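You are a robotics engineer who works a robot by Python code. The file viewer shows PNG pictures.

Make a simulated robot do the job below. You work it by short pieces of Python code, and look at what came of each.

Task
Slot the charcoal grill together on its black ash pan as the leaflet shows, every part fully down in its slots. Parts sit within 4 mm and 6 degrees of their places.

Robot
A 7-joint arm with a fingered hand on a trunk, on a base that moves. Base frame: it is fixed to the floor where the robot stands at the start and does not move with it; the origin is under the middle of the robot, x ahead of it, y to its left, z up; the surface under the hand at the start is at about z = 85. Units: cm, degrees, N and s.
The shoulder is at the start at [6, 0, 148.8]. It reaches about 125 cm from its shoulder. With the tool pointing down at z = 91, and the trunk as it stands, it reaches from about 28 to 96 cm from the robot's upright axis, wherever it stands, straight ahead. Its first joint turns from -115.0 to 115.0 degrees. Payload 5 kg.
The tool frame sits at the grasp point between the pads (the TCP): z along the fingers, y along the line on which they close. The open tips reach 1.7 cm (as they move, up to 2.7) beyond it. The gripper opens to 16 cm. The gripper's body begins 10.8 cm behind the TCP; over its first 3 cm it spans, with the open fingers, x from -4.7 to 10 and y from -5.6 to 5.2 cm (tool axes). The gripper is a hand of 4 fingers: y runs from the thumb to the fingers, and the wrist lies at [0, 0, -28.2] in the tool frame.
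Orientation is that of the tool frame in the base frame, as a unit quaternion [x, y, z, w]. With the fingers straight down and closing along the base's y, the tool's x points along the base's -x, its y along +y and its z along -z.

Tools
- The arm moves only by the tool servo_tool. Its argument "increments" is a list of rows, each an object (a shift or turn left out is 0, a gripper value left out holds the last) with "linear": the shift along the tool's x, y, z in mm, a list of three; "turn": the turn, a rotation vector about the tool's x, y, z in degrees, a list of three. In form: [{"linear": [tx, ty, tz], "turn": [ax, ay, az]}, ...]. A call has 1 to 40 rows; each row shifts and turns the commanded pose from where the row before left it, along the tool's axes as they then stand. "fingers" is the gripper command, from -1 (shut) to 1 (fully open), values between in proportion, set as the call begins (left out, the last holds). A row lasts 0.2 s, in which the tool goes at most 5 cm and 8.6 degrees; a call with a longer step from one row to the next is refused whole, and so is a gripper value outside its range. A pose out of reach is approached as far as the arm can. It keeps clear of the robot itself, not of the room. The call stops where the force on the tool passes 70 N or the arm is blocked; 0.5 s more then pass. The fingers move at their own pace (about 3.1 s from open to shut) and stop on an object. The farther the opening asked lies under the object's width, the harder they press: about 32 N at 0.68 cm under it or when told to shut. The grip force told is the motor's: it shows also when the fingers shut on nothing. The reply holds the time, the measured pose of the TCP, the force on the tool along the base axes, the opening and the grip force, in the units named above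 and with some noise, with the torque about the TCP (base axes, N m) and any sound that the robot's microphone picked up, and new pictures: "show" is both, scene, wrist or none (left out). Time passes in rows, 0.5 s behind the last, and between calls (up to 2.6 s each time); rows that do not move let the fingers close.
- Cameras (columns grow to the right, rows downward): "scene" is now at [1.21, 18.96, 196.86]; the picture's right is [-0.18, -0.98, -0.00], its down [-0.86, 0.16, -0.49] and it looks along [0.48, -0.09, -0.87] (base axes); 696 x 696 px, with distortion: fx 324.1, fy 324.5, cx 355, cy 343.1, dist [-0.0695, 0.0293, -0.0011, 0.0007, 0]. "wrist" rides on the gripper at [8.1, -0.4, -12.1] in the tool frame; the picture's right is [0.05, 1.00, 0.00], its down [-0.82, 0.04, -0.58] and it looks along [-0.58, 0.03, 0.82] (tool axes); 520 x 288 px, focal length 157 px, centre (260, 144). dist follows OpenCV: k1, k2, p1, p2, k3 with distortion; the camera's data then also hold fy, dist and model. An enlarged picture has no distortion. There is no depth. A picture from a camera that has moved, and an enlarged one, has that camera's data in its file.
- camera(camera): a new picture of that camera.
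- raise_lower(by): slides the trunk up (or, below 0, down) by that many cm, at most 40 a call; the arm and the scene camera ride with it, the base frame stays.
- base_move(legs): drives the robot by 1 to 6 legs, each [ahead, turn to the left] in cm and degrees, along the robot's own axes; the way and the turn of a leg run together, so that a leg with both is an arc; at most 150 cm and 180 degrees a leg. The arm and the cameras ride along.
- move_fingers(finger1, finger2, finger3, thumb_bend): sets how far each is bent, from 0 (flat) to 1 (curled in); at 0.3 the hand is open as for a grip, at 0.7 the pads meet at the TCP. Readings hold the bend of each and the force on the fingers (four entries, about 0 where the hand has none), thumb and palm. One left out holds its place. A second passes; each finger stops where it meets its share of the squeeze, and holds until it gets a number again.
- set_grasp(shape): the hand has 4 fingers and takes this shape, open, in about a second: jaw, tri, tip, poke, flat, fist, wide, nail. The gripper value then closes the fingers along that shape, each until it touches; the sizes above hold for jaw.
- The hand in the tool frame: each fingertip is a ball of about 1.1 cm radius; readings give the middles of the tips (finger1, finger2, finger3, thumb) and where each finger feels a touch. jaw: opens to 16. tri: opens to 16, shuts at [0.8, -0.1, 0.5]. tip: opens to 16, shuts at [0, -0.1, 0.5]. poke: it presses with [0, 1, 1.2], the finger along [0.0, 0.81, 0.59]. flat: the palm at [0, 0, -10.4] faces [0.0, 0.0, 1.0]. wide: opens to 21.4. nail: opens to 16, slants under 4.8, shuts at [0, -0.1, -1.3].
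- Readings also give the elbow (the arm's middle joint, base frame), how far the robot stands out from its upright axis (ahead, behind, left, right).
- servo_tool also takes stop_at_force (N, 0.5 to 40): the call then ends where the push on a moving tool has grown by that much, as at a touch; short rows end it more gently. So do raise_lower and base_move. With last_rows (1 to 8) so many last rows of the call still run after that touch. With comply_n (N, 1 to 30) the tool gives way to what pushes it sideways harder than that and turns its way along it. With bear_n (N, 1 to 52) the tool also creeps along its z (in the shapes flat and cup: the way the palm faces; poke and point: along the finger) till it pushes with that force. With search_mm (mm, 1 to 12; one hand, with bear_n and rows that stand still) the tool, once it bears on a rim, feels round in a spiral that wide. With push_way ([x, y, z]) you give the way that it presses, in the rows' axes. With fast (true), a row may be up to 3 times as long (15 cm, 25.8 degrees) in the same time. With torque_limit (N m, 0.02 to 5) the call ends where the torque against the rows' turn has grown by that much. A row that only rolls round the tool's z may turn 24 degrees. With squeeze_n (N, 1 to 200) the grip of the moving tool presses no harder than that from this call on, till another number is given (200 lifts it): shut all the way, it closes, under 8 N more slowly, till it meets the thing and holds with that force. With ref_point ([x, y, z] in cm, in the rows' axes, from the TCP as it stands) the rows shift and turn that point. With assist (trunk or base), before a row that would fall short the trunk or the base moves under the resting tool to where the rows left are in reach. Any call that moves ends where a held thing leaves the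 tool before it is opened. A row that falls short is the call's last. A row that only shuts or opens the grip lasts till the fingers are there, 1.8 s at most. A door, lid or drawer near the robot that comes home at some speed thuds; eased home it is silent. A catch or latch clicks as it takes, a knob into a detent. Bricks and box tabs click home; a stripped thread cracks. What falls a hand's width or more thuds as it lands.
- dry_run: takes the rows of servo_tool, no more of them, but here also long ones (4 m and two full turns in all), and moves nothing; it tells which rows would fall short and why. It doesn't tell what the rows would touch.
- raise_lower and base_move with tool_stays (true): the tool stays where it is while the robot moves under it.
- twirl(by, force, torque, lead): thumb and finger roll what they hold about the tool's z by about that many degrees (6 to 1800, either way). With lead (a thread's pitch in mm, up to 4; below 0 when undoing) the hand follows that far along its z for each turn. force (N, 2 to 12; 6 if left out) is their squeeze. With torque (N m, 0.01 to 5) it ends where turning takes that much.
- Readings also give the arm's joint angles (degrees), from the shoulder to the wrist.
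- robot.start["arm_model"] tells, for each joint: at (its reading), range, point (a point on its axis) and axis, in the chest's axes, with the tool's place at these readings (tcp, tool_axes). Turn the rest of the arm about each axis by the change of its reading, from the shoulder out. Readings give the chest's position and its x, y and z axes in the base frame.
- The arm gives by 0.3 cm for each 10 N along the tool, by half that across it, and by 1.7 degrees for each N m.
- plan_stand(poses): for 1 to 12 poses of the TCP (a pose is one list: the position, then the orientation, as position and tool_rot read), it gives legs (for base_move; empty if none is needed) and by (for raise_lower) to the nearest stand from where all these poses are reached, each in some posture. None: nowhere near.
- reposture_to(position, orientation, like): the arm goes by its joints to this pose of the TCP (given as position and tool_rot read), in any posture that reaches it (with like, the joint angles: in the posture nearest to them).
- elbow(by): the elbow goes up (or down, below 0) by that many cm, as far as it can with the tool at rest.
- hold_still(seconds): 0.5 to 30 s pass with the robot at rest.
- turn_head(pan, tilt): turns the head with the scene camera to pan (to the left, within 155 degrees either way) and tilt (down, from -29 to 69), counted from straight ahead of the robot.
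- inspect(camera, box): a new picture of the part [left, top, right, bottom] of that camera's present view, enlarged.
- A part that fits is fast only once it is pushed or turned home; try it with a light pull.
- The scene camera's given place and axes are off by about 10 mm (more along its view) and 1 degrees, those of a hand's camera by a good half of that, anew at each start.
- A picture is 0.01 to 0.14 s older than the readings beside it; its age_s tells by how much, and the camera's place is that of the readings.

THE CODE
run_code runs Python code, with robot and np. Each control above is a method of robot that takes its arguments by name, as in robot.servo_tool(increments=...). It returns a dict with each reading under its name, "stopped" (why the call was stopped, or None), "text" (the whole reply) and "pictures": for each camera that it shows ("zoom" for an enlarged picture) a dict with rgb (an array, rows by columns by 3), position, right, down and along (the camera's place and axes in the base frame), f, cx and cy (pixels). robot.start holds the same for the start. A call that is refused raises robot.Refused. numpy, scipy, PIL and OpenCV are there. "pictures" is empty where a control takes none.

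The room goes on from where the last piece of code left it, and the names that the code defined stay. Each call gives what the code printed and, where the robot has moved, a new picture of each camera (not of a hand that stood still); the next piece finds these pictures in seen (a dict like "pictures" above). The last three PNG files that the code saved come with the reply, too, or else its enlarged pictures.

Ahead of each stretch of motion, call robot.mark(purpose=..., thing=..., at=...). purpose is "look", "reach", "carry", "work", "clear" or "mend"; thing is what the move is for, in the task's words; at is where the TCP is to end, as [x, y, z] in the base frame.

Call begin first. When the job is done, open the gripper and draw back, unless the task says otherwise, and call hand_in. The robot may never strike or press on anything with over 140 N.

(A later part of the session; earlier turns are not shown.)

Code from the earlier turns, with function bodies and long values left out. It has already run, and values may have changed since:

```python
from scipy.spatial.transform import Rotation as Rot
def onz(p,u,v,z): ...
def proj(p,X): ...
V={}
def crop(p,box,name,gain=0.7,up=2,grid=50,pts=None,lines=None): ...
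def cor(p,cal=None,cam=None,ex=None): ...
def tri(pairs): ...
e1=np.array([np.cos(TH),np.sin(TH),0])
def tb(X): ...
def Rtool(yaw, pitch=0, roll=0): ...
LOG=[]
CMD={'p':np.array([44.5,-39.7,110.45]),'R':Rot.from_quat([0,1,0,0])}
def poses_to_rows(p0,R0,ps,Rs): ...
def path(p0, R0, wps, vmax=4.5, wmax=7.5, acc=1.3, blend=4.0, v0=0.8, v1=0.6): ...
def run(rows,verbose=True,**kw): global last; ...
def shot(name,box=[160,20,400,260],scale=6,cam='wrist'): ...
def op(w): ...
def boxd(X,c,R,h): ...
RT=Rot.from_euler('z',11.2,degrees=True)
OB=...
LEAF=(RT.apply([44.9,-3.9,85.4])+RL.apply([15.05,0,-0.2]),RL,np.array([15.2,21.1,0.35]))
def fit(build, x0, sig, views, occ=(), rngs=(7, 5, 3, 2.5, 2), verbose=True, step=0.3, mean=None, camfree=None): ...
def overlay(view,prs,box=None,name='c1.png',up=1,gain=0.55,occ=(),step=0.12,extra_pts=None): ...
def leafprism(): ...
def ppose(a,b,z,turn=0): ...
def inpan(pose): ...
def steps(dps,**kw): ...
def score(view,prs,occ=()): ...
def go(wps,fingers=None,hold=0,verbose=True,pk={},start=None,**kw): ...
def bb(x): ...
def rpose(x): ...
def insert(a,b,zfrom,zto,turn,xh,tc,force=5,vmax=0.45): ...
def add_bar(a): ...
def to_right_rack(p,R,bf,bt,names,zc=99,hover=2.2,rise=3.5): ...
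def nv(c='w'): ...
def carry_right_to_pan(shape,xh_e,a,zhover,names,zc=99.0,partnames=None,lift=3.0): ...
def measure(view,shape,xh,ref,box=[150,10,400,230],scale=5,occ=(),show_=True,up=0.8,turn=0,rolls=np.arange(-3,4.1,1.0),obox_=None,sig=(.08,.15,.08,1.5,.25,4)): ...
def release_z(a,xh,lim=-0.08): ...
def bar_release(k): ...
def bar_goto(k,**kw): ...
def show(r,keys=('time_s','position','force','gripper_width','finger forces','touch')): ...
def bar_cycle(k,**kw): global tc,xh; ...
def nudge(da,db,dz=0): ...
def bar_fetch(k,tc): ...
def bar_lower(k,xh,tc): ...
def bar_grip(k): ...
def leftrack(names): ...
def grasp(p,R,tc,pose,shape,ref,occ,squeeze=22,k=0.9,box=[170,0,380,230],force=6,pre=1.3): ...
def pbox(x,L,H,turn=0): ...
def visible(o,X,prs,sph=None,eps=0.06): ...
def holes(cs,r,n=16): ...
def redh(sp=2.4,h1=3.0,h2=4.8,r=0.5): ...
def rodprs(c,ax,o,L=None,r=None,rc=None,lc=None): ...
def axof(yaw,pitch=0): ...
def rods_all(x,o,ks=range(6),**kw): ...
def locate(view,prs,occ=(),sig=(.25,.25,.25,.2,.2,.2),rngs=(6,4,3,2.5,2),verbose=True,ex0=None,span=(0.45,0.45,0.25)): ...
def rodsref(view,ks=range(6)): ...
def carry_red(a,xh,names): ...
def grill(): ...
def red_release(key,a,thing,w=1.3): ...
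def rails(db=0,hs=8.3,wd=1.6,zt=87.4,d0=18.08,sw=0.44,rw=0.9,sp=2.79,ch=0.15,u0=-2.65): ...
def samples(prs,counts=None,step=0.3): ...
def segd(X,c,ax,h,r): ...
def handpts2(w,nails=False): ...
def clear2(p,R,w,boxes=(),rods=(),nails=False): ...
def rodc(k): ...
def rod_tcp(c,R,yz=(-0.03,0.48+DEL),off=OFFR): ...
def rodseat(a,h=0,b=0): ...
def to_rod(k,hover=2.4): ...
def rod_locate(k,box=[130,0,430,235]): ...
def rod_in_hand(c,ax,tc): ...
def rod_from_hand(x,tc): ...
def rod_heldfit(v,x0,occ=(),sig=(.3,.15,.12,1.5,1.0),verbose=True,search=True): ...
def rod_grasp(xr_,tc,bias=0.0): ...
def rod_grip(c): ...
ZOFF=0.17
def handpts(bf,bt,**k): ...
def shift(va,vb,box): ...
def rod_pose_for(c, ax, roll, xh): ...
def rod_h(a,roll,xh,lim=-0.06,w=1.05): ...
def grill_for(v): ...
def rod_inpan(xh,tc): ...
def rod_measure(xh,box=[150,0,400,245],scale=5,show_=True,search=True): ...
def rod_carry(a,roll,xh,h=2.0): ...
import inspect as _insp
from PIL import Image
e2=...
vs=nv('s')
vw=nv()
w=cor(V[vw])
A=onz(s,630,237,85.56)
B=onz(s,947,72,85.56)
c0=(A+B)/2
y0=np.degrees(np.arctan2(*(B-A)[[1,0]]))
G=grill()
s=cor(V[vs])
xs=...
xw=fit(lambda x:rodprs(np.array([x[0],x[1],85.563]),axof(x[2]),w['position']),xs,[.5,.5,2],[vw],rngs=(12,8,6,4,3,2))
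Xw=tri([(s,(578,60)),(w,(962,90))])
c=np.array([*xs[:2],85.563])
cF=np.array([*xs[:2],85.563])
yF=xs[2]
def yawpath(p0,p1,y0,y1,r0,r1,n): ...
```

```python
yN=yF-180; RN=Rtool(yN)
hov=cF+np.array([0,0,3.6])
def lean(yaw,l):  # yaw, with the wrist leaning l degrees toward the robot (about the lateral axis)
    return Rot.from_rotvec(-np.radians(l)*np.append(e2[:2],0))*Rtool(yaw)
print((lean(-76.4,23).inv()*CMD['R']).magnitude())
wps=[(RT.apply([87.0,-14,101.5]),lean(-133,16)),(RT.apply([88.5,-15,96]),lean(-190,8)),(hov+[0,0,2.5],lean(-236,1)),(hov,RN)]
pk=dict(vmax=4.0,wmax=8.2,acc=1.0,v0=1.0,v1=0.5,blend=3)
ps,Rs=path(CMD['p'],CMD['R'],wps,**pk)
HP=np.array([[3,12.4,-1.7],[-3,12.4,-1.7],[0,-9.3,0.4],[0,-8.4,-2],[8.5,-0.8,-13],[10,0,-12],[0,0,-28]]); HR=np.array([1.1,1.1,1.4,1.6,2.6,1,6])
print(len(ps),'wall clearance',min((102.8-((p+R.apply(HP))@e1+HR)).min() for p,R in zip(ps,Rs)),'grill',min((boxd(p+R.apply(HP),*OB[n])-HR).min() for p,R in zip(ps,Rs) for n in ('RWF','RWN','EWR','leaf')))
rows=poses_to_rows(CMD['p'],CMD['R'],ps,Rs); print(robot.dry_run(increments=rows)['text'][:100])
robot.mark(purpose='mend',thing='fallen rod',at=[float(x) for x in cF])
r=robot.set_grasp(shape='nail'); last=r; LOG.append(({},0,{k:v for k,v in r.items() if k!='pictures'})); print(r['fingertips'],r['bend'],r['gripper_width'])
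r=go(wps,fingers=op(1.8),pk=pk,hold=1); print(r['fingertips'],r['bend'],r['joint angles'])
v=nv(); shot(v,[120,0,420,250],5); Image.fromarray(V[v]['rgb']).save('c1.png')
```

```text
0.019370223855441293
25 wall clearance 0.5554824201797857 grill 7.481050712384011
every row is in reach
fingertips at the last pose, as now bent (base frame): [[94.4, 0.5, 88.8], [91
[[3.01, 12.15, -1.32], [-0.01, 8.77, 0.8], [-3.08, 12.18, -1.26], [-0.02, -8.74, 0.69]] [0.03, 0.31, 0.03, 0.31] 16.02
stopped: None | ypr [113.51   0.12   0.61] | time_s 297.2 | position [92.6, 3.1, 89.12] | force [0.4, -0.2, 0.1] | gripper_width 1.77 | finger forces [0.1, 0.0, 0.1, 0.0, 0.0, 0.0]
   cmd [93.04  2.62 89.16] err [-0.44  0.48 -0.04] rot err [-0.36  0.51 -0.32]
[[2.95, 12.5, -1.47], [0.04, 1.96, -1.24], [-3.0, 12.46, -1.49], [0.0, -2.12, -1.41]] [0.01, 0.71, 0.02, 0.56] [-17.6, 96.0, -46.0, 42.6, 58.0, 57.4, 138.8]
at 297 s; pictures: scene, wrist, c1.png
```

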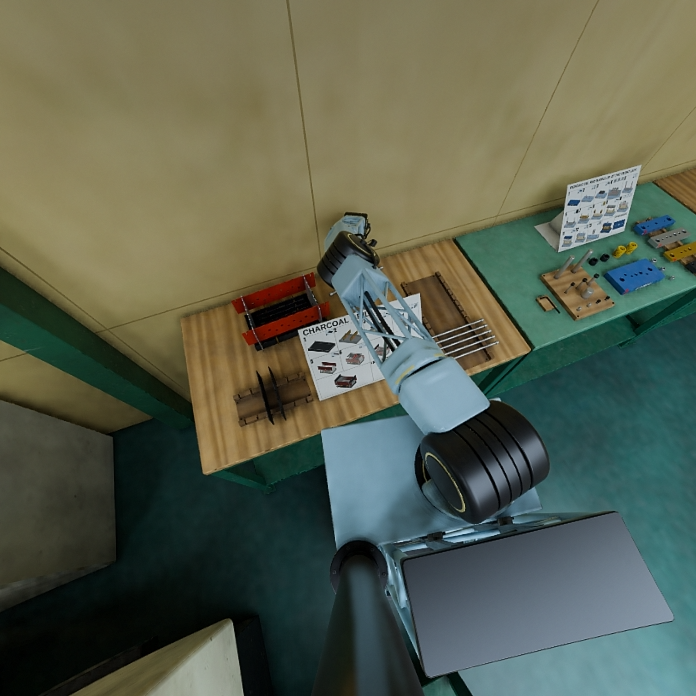

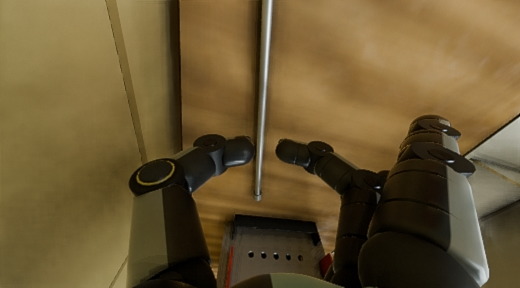

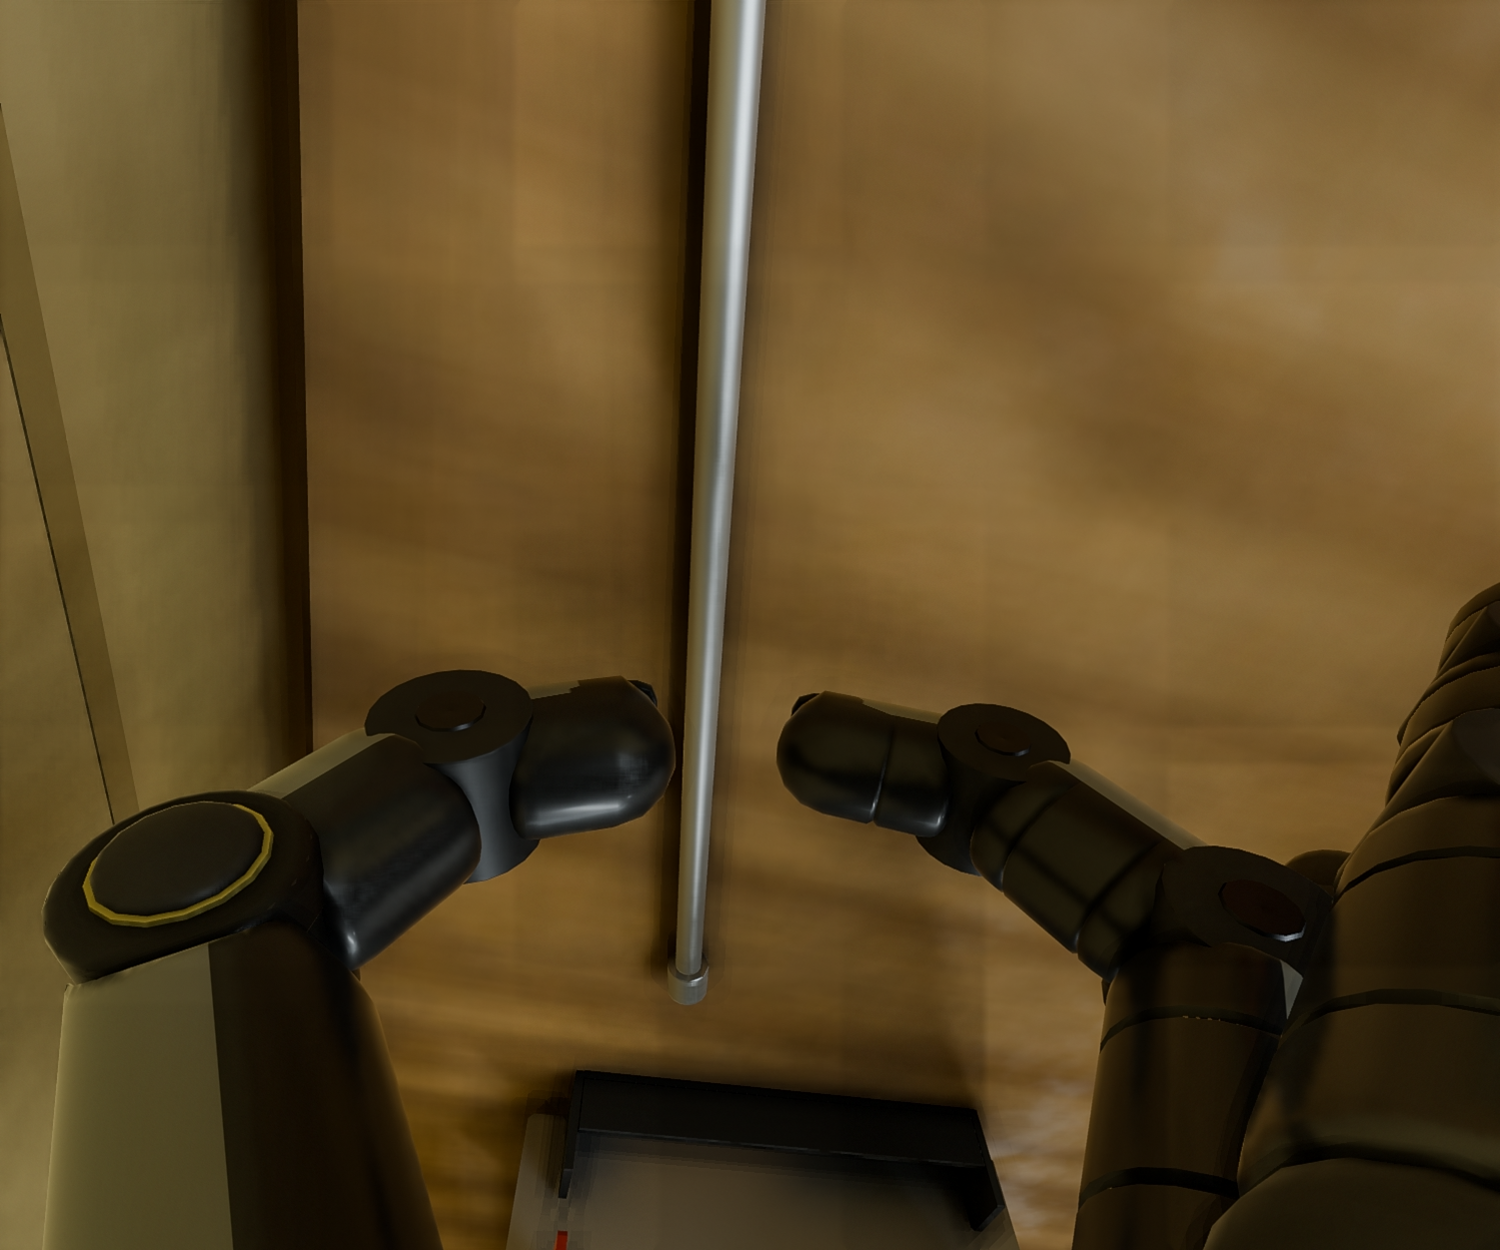

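```python
print(last['text'])
V[v]['ex']=np.zeros(6); o=cor(V[v])['position']
rodF=rodprs(cF,axof(yF),o)
tc=locate(v,rodF+G,ex0=[0,0,0,0,0,0],span=(0.9,0.9,0.4),rngs=(9,6,4,3,2))
print(V[v]['ex'])
o=cor(V[v])['position']
xr=fit(lambda x:rodprs(np.array([x[0],x[1],x[2]]),axof(x[3]),o),[*cF,yF],[.3,.3,.05,1],[v],rngs=(6,4,3,2))
print('rod in tool',tc[1].inv().apply(xr[:3]-tc[0]),'axis',tc[1].inv().apply(axof(xr[3])))
overlay(v,rodprs(xr[:3],axof(xr[3]),o)+G,box=[350,0,1150,1250],up=1.0,gain=0.5,extra_pts=proj(cor(V[v]),tc[0]+tc[1].apply(np.array(last['fingertips'])+[0,0,ZOFF])))
```

```text
time_s: 297.2
position: [92.6, 3.1, 89.12]
tool_rot: [0.836, -0.548, -0.002, 0.005]
force: [0.4, -0.2, 0.1]
moment: [0.0, 0.02, 0.0]
gripper_width: 1.77
gripper_force: 0.2
shape: nail
bend: [0.01, 0.71, 0.02, 0.56]
finger forces: [0.1, 0.0, 0.1, 0.0, 0.0, 0.0]
fingertips: [[2.95, 12.5, -1.47], [0.04, 1.96, -1.24], [-3.0, 12.46, -1.49], [0.0, -2.12, -1.41]]
joint angles: [-17.6, 96.0, -46.0, 42.6, 58.0, 57.4, 138.8]
elbow: [54.04, 12.02, 140.57]
joints allow a turn about the tool's z of: [30.0, -330.0]
trunk travel left (down, up): [-84.2, 14.8]
robot x, y, heading: [0.14, 0.14, 0.2]
stands out: [101.5, 31.0, 35.0, 35.0]
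chest position: [0.05, -0.03, 148.7]
chest axes: [[1.0, 0.0, -0.0001], [0.0, 1.0, -0.0002], [0.0001, 0.0002, 1.0]]
head pan, tilt: [-10.5, 60.7]
n {'w79': 309} med|r| 0.43 x [-0.035, -0.112, 0.024, -0.083, 0.188, -0.117] sd [0.021, 0.045, 0.063, 0.132, 0.086, 0.018]
  score 0.89 tcp [92.59  3.03 89.19] [113.44   0.23   0.65] tcp-cmd [-0.46  0.41  0.03]
[-0.03 -0.11  0.02 -0.08  0.19 -0.12]
n {'w79': 174} med|r| 0.16 x [93.076, 2.562, 85.59, -66.267] sd [0.03, 0.063, 0.044, 0.024]
rod in tool [ 0.61 -0.3   3.6 ] axis [ 1.   -0.01  0.  ]
at 297 s; pictures: c1.png
```

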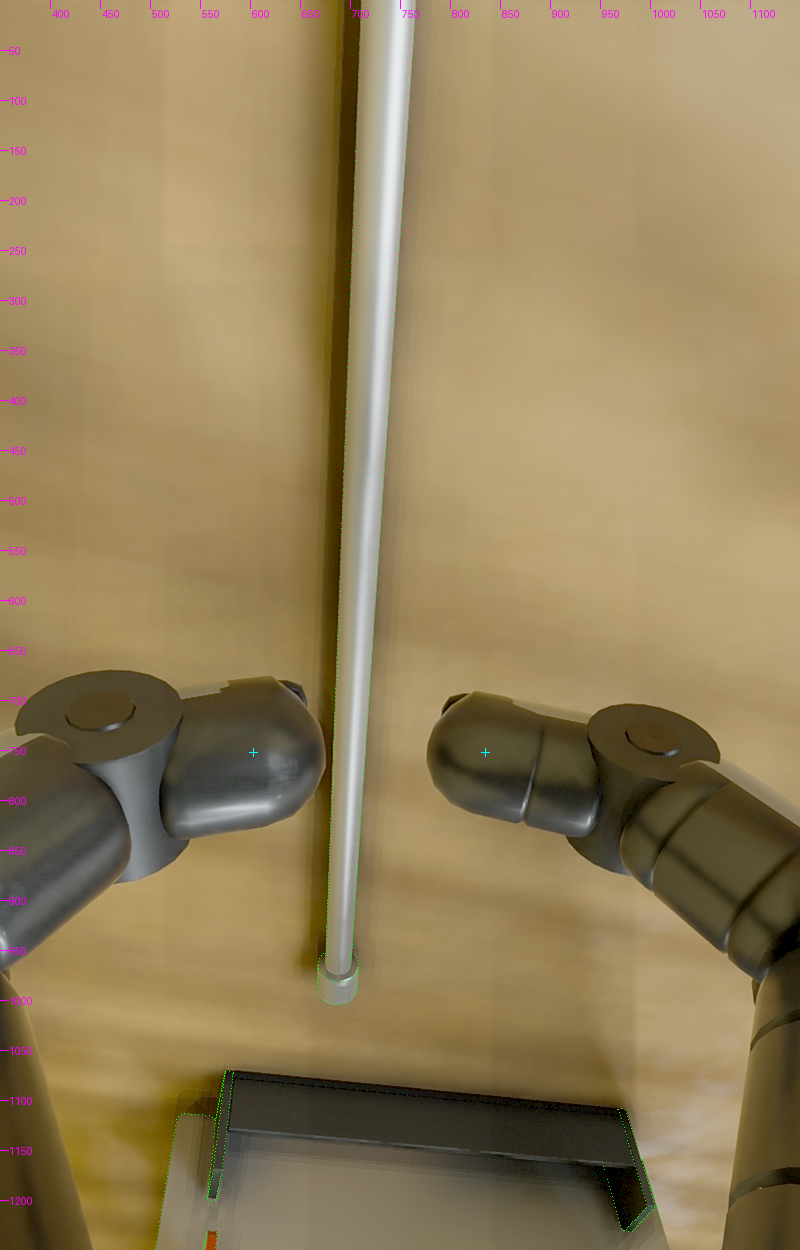

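```python
d=tc[1].apply([0.61*0.7,-0.34*0.8,0]); d[2]=-3.1
r=go([(CMD['p']+d,RN)],pk=dict(vmax=1.4,acc=0.5,v0=0.7,v1=0.4),hold=1)
v=nv(); shot(v,[190,0,340,250],6); o=cor(V[v])['position']
tc=locate(v,rodprs(cF,axof(yF),o)+G,ex0=[-0.03,-0.11,0.02,-0.08,0.19,-0.12],span=(0.5,0.5,0.25),rngs=(9,6,4,3,2))
o=cor(V[v])['position']
xr=fit(lambda x:rodprs(np.array([x[0],x[1],x[2]]),axof(x[3]),o),[*cF,yF],[.3,.3,.05,1],[v],rngs=(6,4,3,2))
print('rod in tool',tc[1].inv().apply(xr[:3]-tc[0]),'axis',tc[1].inv().apply(axof(xr[3])))
overlay(v,rodprs(xr[:3],axof(xr[3]),o)+G,box=[0,500,900,1500],up=1.0,gain=0.5,extra_pts=proj(cor(V[v]),tc[0]+tc[1].apply(np.array(last['fingertips'])+[0,0,ZOFF])))
```

```text
stopped: None | ypr [113.67  -0.1    0.48] | time_s 298.6 | position [93.2, 2.55, 85.93] | force [-1.3, -0.2, 0.3] | gripper_width 1.77 | finger forces [0.0, 0.0, 0.0, 0.1, 0.0, 0.1]
   cmd [93.46  2.34 86.06] err [-0.26  0.21 -0.13] rot err [-0.1   0.48 -0.16]
n {'w80': 212} med|r| 0.09 x [-0.067, -0.22, -0.039, 0.005, 0.046, 0.041] sd [0.047, 0.089, 0.055, 0.129, 0.131, 0.018]
  score 0.83 tcp [93.09  2.5  86.  ] [113.65   0.01   0.48] tcp-cmd [-0.37  0.16 -0.06]
n {'w80': 177} med|r| 0.05 x [93.058, 2.592, 85.572, -66.181] sd [0.033, 0.068, 0.036, 0.016]
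rod in tool [-0.1  -0.01  0.43] axis [ 1. -0.  0.]
at 299 s; pictures: scene, wrist, c1.png
```

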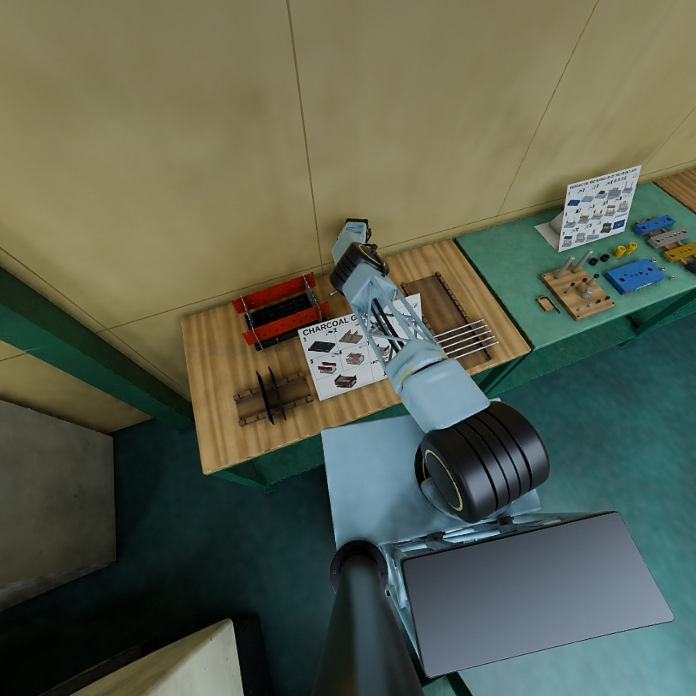

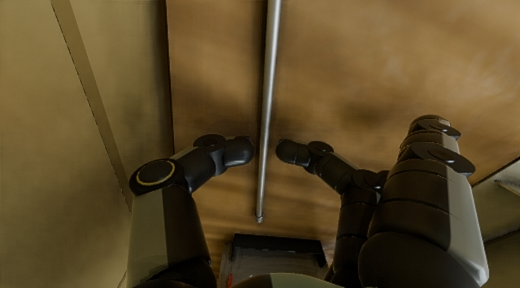

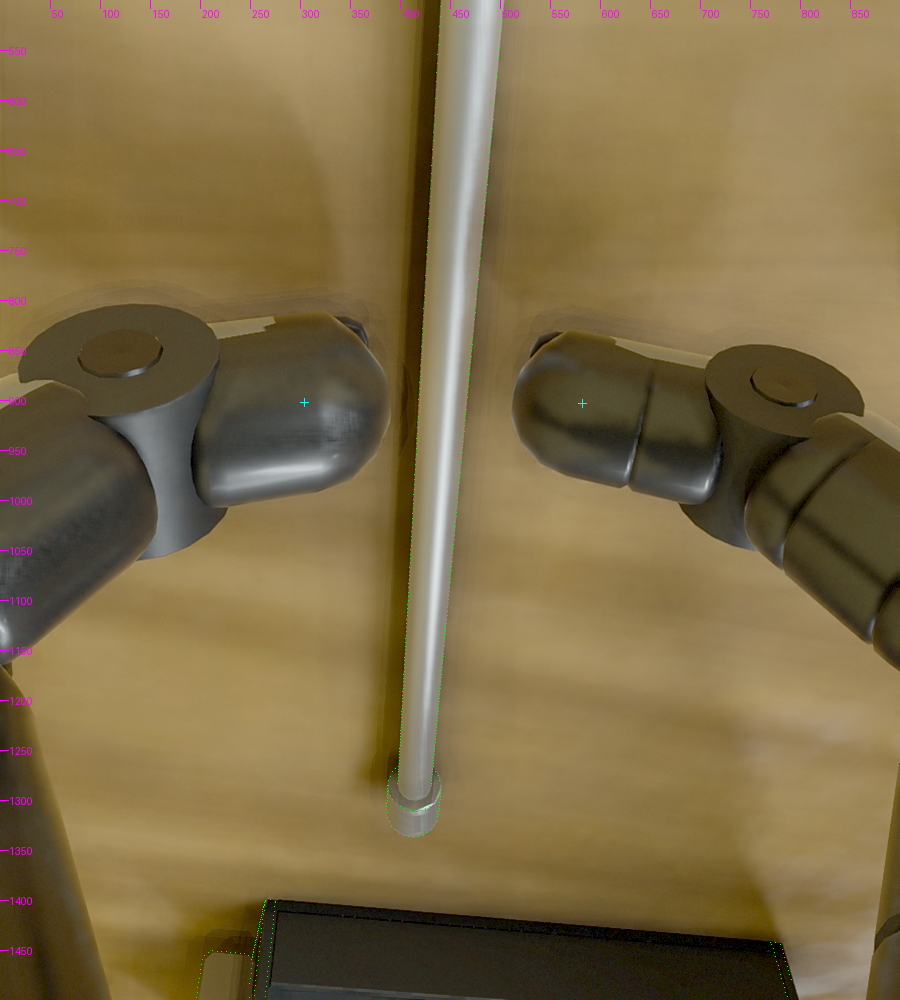

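```python
d=tc[1].apply([-0.1,-0.04,0]); d[2]=-0.5
r=go([(CMD['p']+d,RN),(CMD['p']+d+[0,0,-0.9],RN)],pk=dict(vmax=0.3,acc=0.2,v0=0.3,v1=0.15,blend=0.1),stop_at_force=3)
print(r['fingertips'])
pbefore=np.array(r['position'])
r=run([{}],fingers=-1,squeeze_n=5,bear_n=3); print(r['text'])
CMD['p']=CMD['p']+np.array([0,0,r['position'][2]-pbefore[2]])
v=nv(); shot(v,[215,90,315,250],6); crop(V[v],[0,0,600,960],'c1.png',gain=0.45,up=1.2)
```

```text
stopped: stopped in row 5: the force on the tool changed by as much a | ypr [113.67  -0.1    0.48] | time_s 300.3 | position [93.36, 2.85, 84.9] | force [0.3, -0.4, 0.8] | gripper_width 1.84 | finger forces [0.1, 0.0, 0.0, 0.0, 1.1, 0.0] | touch [None, None, None, [0.05, -2.16, -0.16]]
   cmd [93.46  2.45 85.03] err [-0.1   0.4  -0.13] rot err [-0.1   0.48 -0.16]
[[2.95, 12.5, -1.47], [0.04, 1.96, -1.24], [-3.0, 12.46, -1.49], [-0.07, -2.22, -1.35]]
stopped: None | ypr [113.57   0.06   0.92] | time_s 301.9 | position [93.17, 2.64, 84.91] | force [-1.9, -0.4, 3.9] | gripper_width 0.37 | finger forces [1.9, 2.5, 2.2, 0.0, 2.8, 0.0] | touch [[2.97, 11.58, 0.13], [-0.07, 0.22, -0.87], [-3.0, 11.58, 0.04], [0.03, -0.51, -1.02]]
time_s: 301.9
position: [93.17, 2.64, 84.91]
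tool_rot: [0.837, -0.548, -0.004, 0.007]
force: [-1.9, -0.4, 3.9]
moment: [-0.2, 0.42, -0.01]
gripper_width: 0.37
gripper_force: 5.5
shape: nail
bend: [0.09, 0.75, 0.09, 0.87]
finger forces: [1.9, 2.5, 2.2, 0.0, 2.8, 0.0]
fingertips: [[2.95, 11.64, -0.71], [-0.05, 1.02, -1.28], [-2.97, 11.53, -0.8], [-0.03, -1.49, -1.51]]
touch: [[2.97, 11.58, 0.13], [-0.07, 0.22, -0.87], [-3.0, 11.58, 0.04], [0.03, -0.51, -1.02]]
joint angles: [-13.9, 101.9, -46.6, 31.9, 56.2, 58.8, 143.7]
elbow: [53.59, 8.32, 135.81]
joints allow a turn about the tool's z of: [30.0, -330.0]
trunk travel left (down, up): [-84.2, 14.8]
robot x, y, heading: [0.14, 0.14, 0.2]
stands out: [101.6, 31.0, 35.0, 35.0]
chest position: [0.01, -0.05, 148.7]
chest axes: [[1.0, -0.0001, 0.0002], [0.0001, 1.0, -0.0001], [-0.0002, 0.0001, 1.0]]
head pan, tilt: [-10.5, 60.7]
at 302 s; pictures: scene, wrist, c1.png
```

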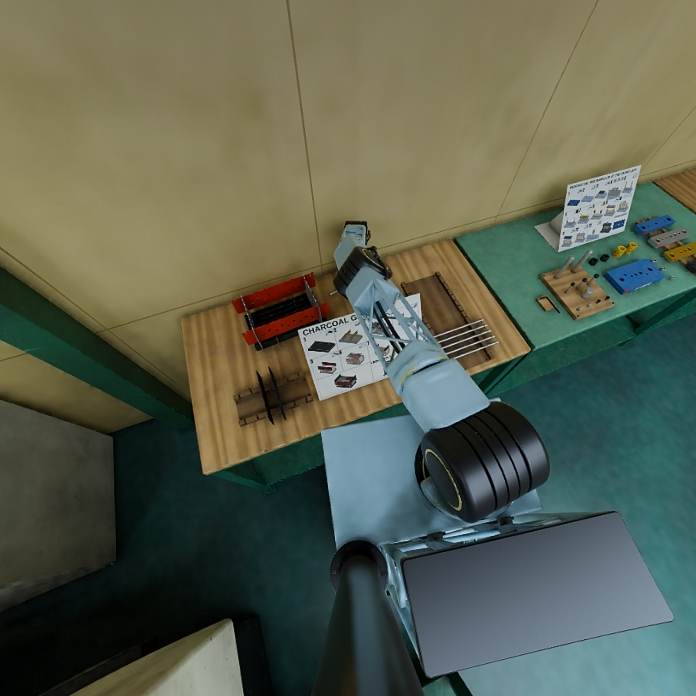

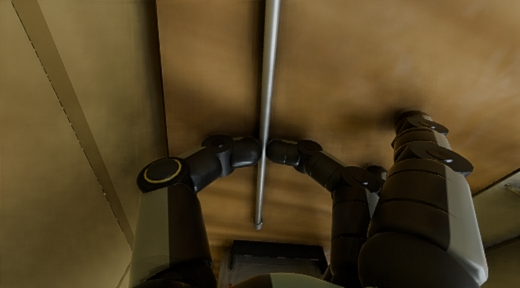

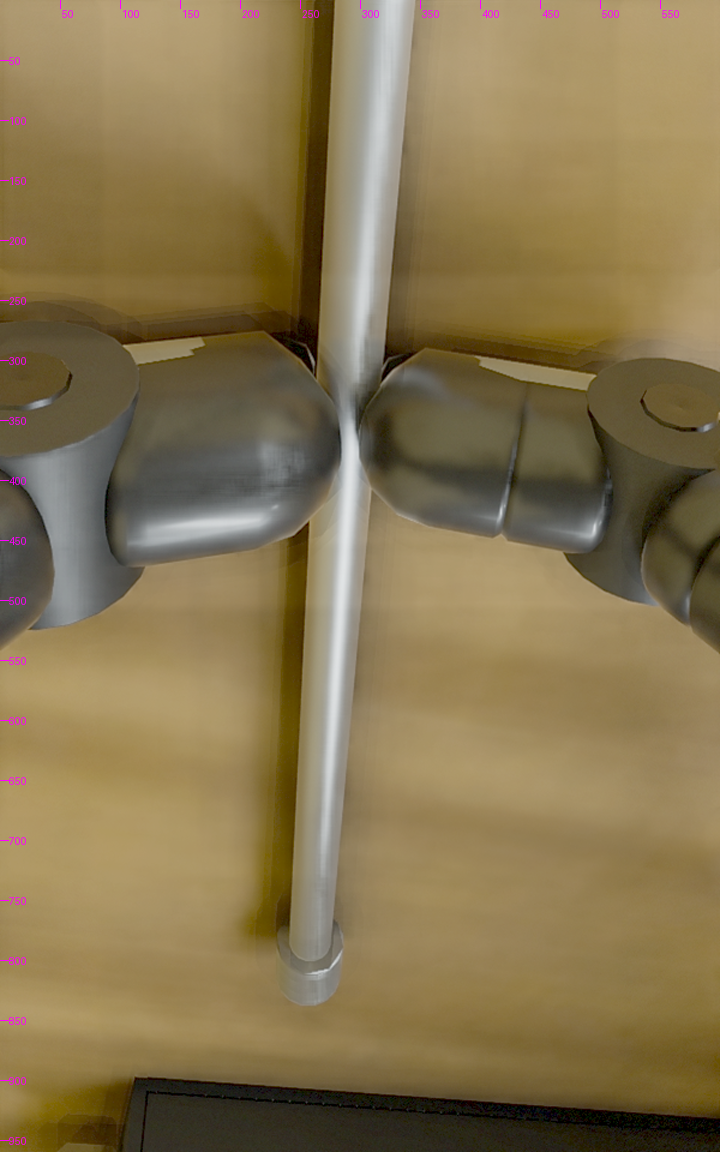

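```python
pbefore=np.array(last['position'])
r=run([{},{}],fingers=-1,squeeze_n=20); print(r['fingertips'],r['gripper_force'],r['bend'])
v=nv(); shot(v,[215,90,315,250],6); crop(V[v],[100,200,500,560],'c1.png',gain=0.45,up=2.5)
o=cor(V[v])['position']
tc=locate(v,rodprs(cF,axof(yF),o)+G,ex0=[-0.06,-0.2,-0.02,0,0.05,0],span=(0.5,0.5,0.25),rngs=(9,6,4,3,2))
o=cor(V[v])['position']
xr=fit(lambda x:rodprs(np.array([x[0],x[1],x[2]]),axof(x[3]),o),[*cF,yF],[.3,.3,.05,1],[v],rngs=(6,4,3,2))
print('rod in tool',tc[1].inv().apply(xr[:3]-tc[0]),'axis',tc[1].inv().apply(axof(xr[3])))
```

```text
stopped: None | ypr [113.83   0.05   1.34] | time_s 302.6 | position [93.27, 2.82, 84.87] | force [0.4, -0.5, 5.7] | gripper_width 0.22 | finger forces [1.5, 5.1, 1.3, 0.1, 3.9, 0.0] | touch [[3.04, 11.46, 0.17], [0.01, 0.23, -0.9], [-2.92, 11.44, 0.24], [-0.04, -0.54, -0.96]]
[[3.02, 11.46, -0.7], [-0.05, 1.01, -1.13], [-3.03, 11.55, -0.66], [0.0, -1.35, -1.52]] 5.2 [0.1, 0.75, 0.09, 0.87]
n {'w82': 132} med|r| 0.12 x [-0.184, -0.148, -0.025, -0.141, 0.021, -0.059] sd [0.067, 0.105, 0.074, 0.126, 0.193, 0.028]
  score 0.79 tcp [92.89  2.59 85.1 ] [113.69   0.31   1.24] tcp-cmd [-0.57  0.15  0.06]
n {'w82': 126} med|r| 0.10 x [93.04, 2.63, 85.556, -66.173] sd [0.037, 0.076, 0.039, 0.026]
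rod in tool [ 0.03 -0.14 -0.45] axis [ 1.   -0.    0.01]
at 303 s; pictures: scene, wrist, c1.png
```

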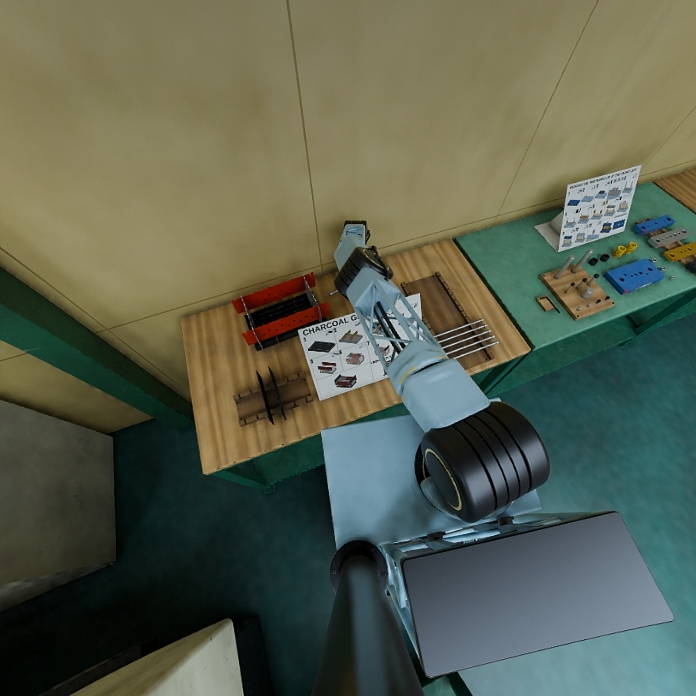

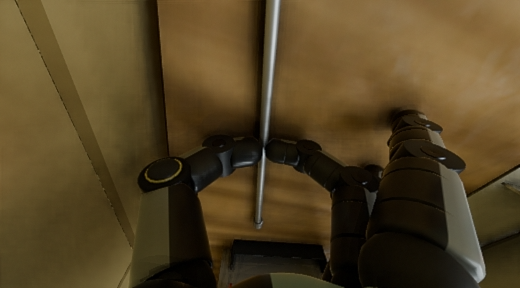

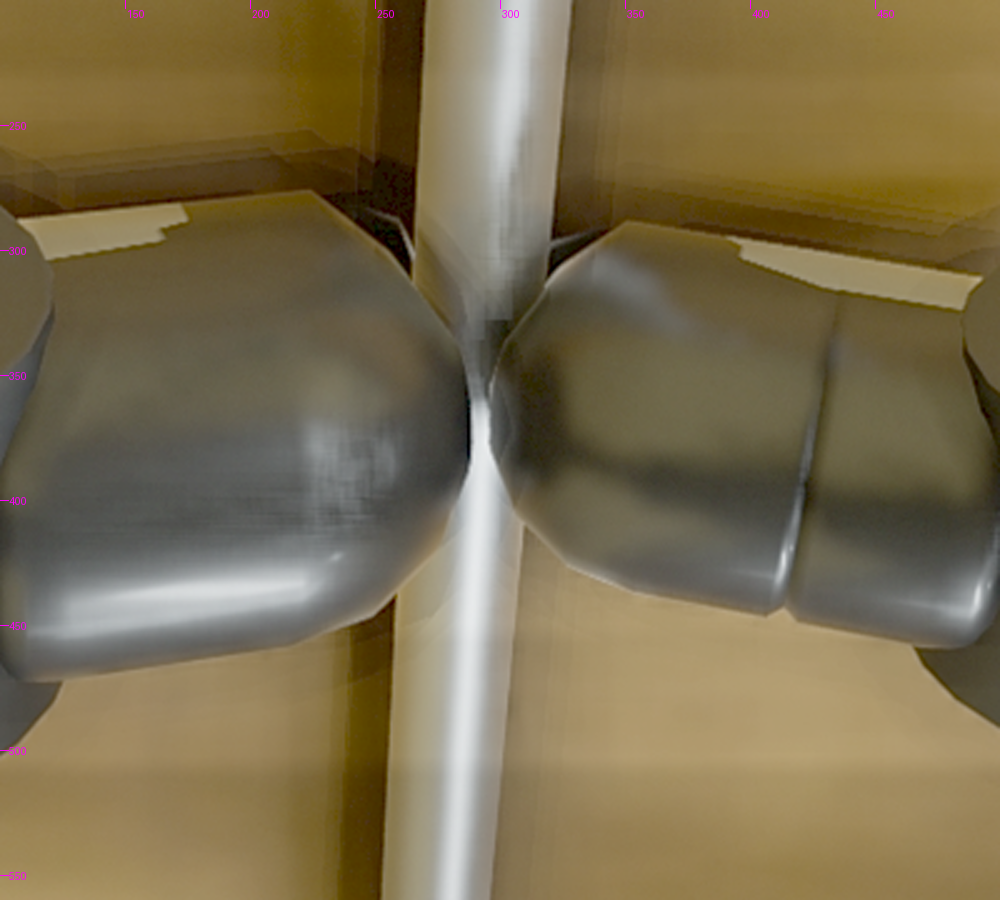

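```python
robot.mark(purpose='mend',thing='fallen rod',at=[float(x) for x in ppose(6,0,16)[0]])
r=steps([[0,0,0.5],[0,0,0.7],[0,0,0.7],[0,0,0.4],[0,0,0]]); print(r['fingertips'],r['gripper_force'],r['bend'],r['elbow'])
v=nv(); shot(v,[215,0,315,250],6); 
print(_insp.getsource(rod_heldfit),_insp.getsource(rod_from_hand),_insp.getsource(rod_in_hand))
V[v]['ex']=np.array([-0.1,-0.15,-0.02,0,0.05,0])
xh,prs=rod_heldfit(v,[0.03,-0.14,-0.4,0,0],sig=(.1,.15,.2,2.5,2.5)); print(xh)
overlay(v,prs,box=[0,0,600,1500],up=0.7,name='c2.png')
crop(V[v],[100,740,500,1100],'c1.png',gain=0.45,up=2.5)
```

```text
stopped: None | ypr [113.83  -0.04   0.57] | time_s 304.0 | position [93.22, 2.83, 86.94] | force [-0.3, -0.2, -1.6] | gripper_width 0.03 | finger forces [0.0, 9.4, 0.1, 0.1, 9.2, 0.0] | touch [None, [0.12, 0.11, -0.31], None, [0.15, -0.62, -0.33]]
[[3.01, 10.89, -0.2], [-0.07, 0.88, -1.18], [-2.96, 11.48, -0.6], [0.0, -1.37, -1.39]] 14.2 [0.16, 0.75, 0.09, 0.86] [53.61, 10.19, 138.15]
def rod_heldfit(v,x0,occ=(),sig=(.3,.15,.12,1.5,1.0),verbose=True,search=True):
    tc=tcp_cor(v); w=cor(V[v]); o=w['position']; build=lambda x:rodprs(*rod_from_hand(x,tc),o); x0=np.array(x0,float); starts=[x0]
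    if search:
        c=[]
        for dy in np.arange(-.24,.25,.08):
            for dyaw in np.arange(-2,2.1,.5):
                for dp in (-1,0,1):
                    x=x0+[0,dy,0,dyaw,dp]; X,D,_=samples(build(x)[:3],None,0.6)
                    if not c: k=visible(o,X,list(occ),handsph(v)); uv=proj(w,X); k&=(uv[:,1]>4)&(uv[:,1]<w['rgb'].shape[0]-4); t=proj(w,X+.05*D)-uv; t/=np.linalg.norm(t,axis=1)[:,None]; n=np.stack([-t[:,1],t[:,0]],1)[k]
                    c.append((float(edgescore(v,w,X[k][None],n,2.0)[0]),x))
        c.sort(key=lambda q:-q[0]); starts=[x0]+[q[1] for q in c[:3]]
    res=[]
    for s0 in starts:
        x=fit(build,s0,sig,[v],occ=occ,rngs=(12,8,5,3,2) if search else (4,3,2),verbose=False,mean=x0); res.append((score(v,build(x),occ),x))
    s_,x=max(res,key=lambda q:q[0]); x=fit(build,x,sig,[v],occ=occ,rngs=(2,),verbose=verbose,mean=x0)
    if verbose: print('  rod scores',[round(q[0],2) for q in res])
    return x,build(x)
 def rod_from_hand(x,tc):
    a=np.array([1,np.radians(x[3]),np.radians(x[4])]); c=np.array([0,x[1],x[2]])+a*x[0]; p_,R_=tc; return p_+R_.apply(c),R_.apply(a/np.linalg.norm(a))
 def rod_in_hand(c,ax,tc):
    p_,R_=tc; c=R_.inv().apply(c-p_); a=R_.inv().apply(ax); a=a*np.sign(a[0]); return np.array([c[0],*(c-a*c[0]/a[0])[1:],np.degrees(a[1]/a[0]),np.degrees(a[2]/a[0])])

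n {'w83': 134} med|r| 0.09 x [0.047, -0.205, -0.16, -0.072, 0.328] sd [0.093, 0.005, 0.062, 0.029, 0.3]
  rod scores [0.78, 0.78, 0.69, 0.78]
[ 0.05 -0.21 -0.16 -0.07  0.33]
at 304 s; pictures: scene, wrist, c2.png, c1.png
```

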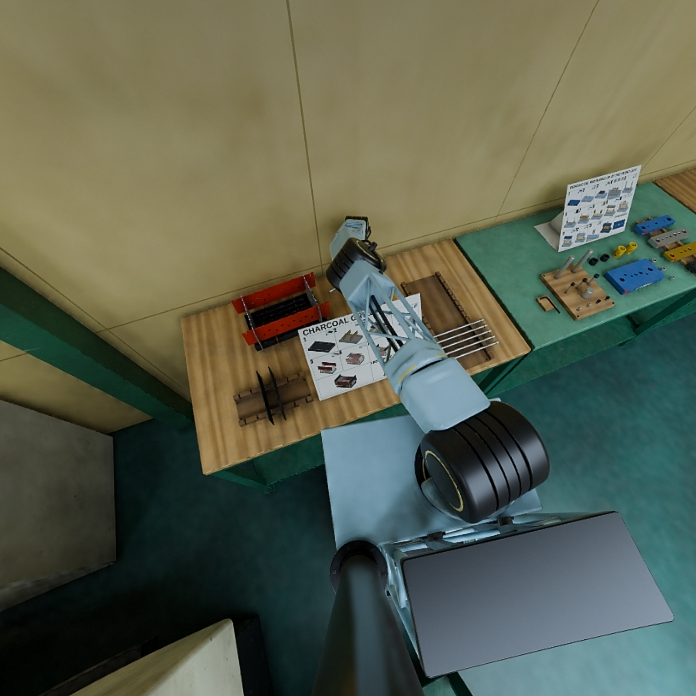

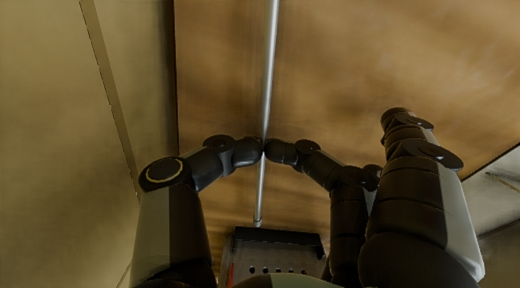

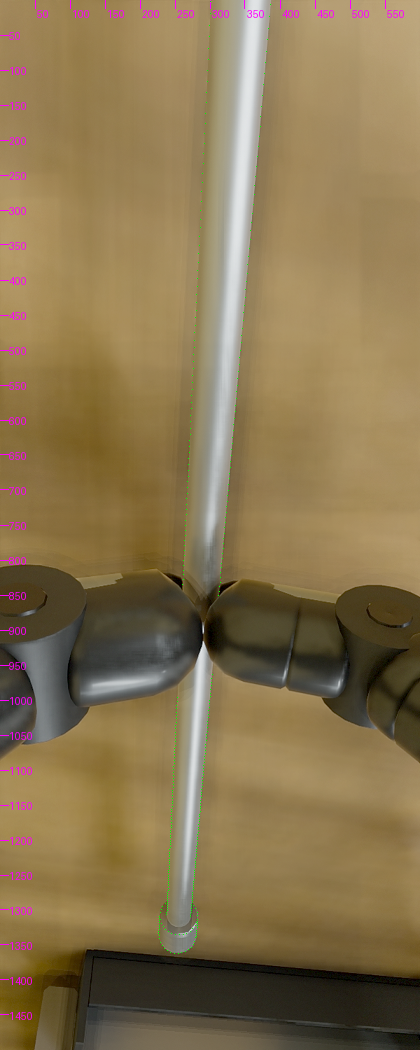

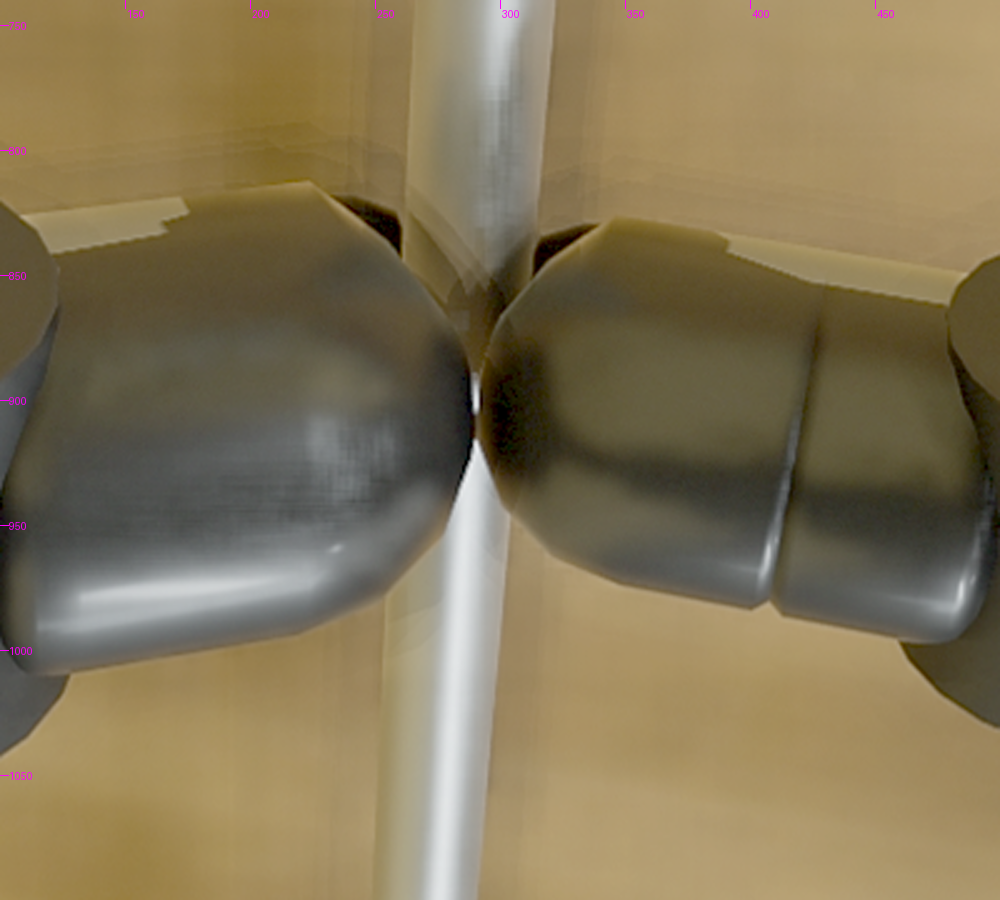

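```python
CMD['p']=CMD['p']  # bookkeeping stays
yG=-75.227-180
P=CMD['p']; t0=tb(P)
wps=[(P+[0,0,3],RN),(RT.apply([89.6,t0[1]+0.5,101.3]),Rtool(yG+1,0,3))]
pk=dict(vmax=2.2,wmax=4,acc=0.3,v0=0.5,v1=0.5,blend=2.5)
r=go(wps,pk=pk,hold=0); print(r['fingertips'],r['gripper_force'],r['bend'],r['elbow'],r['joint angles'])
v=nv(); shot(v,[215,0,315,250],6); V[v]['ex']=np.array([-0.1,-0.15,-0.02,0,0.05,0])
xh2,prs=rod_heldfit(v,[0.03,-0.2,-0.25,0,0],sig=(.06,.15,.2,2.5,2.5)); print(xh2)
overlay(v,prs,box=[0,0,600,1500],up=0.7,name='c2.png')
crop(V[v],[100,740,500,1100],'c1.png',gain=0.45,up=2.5)
```

```text
stopped: None | ypr [105.69   0.08  -1.79] | time_s 307.0 | position [91.1, 2.77, 101.14] | force [0.1, -0.4, -1.5] | gripper_width 0.03 | finger forces [0.1, 17.2, 0.0, 0.1, 17.8, 0.0] | touch [None, [0.0, 0.21, -0.16], None, [-0.02, -0.48, -0.18]]
   cmd [ 90.87   2.36 101.3 ] err [ 0.23  0.41 -0.16] rot err [-0.41  1.14 -0.09]
[[2.98, 9.42, 0.56], [0.03, 0.9, -1.15], [-2.98, 10.77, -0.22], [-0.03, -1.3, -1.34]] 20.1 [0.27, 0.75, 0.15, 0.85] [52.99, 16.97, 153.14] [-23.2, 82.1, -45.3, 62.7, 59.3, 54.8, 137.2]
n {'w84': 158} med|r| 0.11 x [0.038, -0.162, -0.057, -0.06, 0.317] sd [0.058, 0.004, 0.053, 0.024, 0.251]
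  rod scores [0.92, 0.92, 0.92, 0.85]
[ 0.04 -0.16 -0.06 -0.06  0.32]
at 307 s; pictures: scene, wrist, c2.png, c1.png
```

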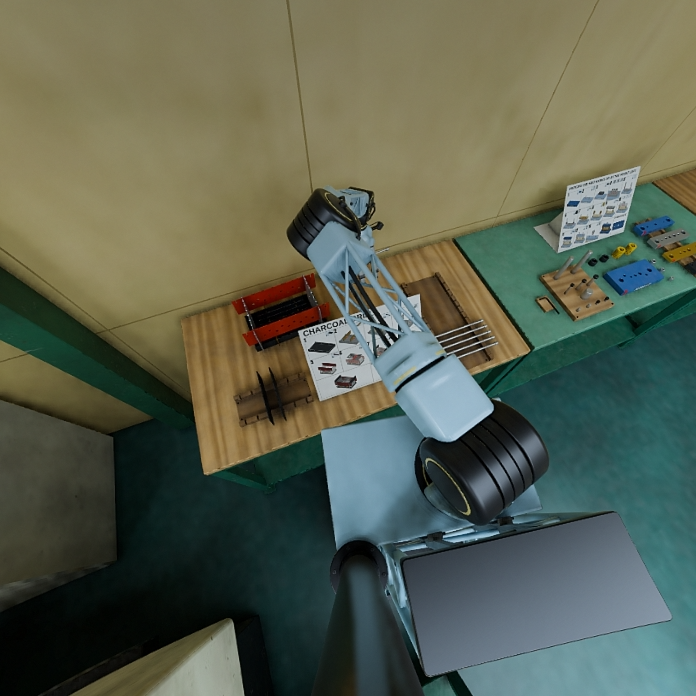

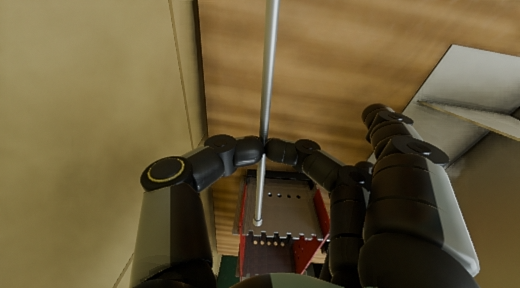

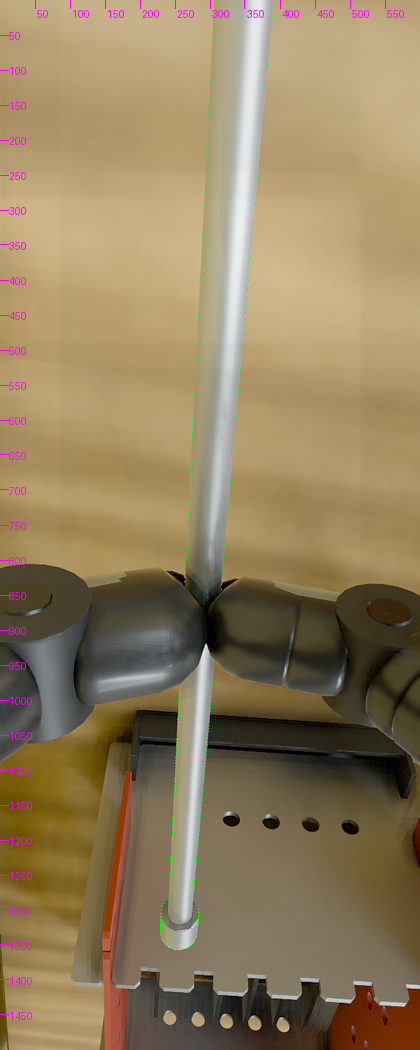

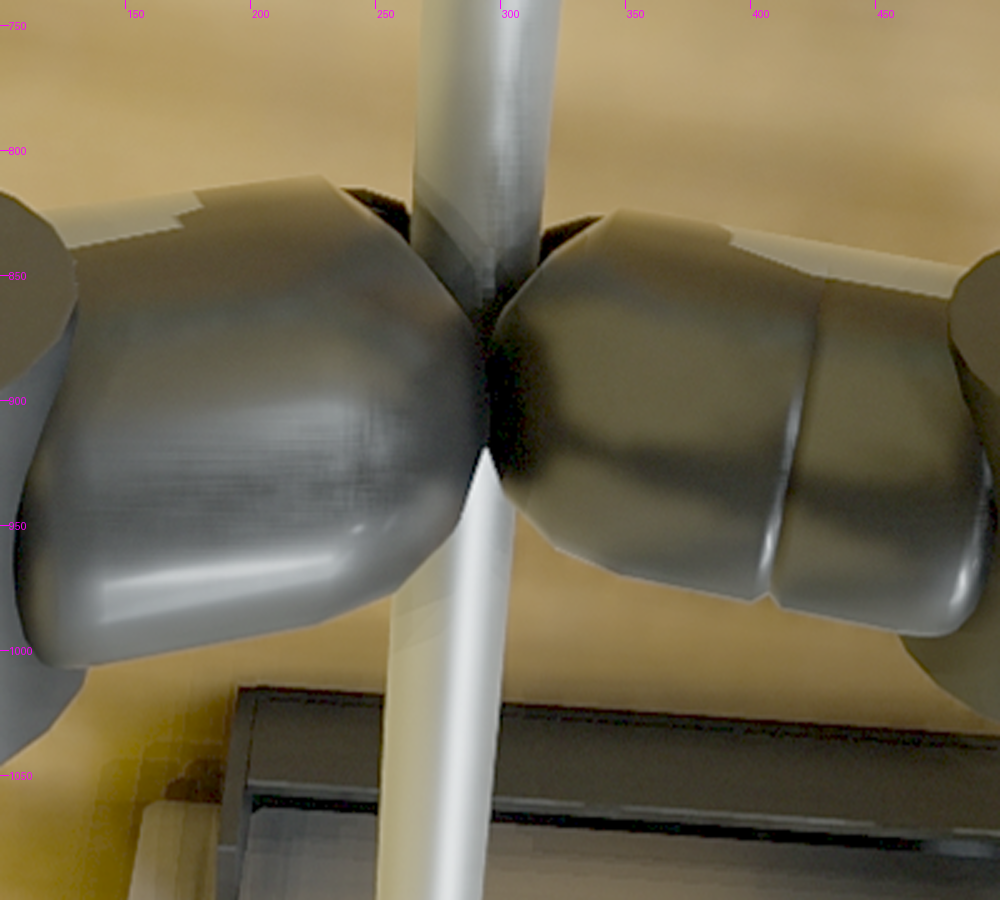

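```python
xh=xh2.copy(); print(inpan((CMD['p'],CMD['R']))[:3])
Rg=Rtool(yG,0,10); off=np.array([xh[0],xh[1],xh[2]])
tgt=ppose(6,0,16.3)[0]-Rg.apply(off)
wps=[(ppose(5.7,-27,18.3)[0],Rtool(yG,0,3)),(ppose(5.8,-5,18.3)[0],Rtool(yG,0,4)),(tgt,Rg)]
pk=dict(vmax=2.4,wmax=3,acc=0.25,v0=0.5,v1=0.3,blend=[3,2.5])
ps,Rs=path(CMD['p'],CMD['R'],wps,**pk)
HP=np.array([[3,9.4,0.6],[3,7,0.9],[-3,10.8,-0.2],[-3,8,0.9],[0,0.9,-1.15],[0,-1.3,-1.34],[0,-3.6,-1.95]]+[[x,-0.16,-0.23] for x in np.linspace(-14,14,29)]); HR=np.array([1.3,1.3,1.3,1.3,1.1,1.32,1.45]+[0.64]*29)
for n in ('RWF','RWN','EWR','EWL','core'): print(n,round(min((boxd(p+R.apply(HP),*OB[n])-HR).min() for p,R in zip(ps,Rs)),2),end=' ')
rows=poses_to_rows(CMD['p'],CMD['R'],ps,Rs); t=robot.dry_run(increments=rows)['text']; print(len(rows),t[:200])
assert 'every row' in t
robot.mark(purpose='carry',thing='rod',at=[float(x) for x in ppose(6,0,14.6)[0]])
r=go(wps,pk=pk,hold=1); print(r['fingertips'],r['gripper_force'],r['bend'],r['elbow'],r['joint angles'])
v=nv(); shot(v,[180,0,360,288],5); Image.fromarray(V[v]['rgb']).save('c1.png')
```

```text
[  5.   -35.09  16.38]
RWF 1.95 RWN 1.57 EWR 1.09 EWL 1.3 core 5.94 24 every row is in reach
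fingertips at the last pose, as now bent (base frame): [[74.6, 31.8, 98.7], [81.8, 36.8, 101.7], [71.7, 37.2, 99.2], [83.9, 37.3, 102.2]]
stopped: None | ypr [104.52  -0.07  -9.09] | time_s 312.3 | position [82.81, 37.09, 100.68] | force [0.4, -0.9, -1.9] | gripper_width 0.03 | finger forces [0.0, 17.4, 0.0, 0.0, 18.4, 0.1] | touch [None, [0.08, 0.22, -0.19], None, [0.07, -0.47, -0.18]]
   cmd [ 82.73  36.54 101.14] err [ 0.08  0.55 -0.46] rot err [-0.16  0.9  -0.25]
[[2.98, 9.42, 0.56], [0.03, 0.9, -1.15], [-2.98, 10.77, -0.22], [-0.03, -1.3, -1.34]] 19.7 [0.27, 0.75, 0.15, 0.85] [40.42, 35.73, 155.09] [-49.3, 79.4, -42.9, 70.6, 62.9, 43.4, 157.0]
at 312 s; pictures: scene, wrist, c1.png
```

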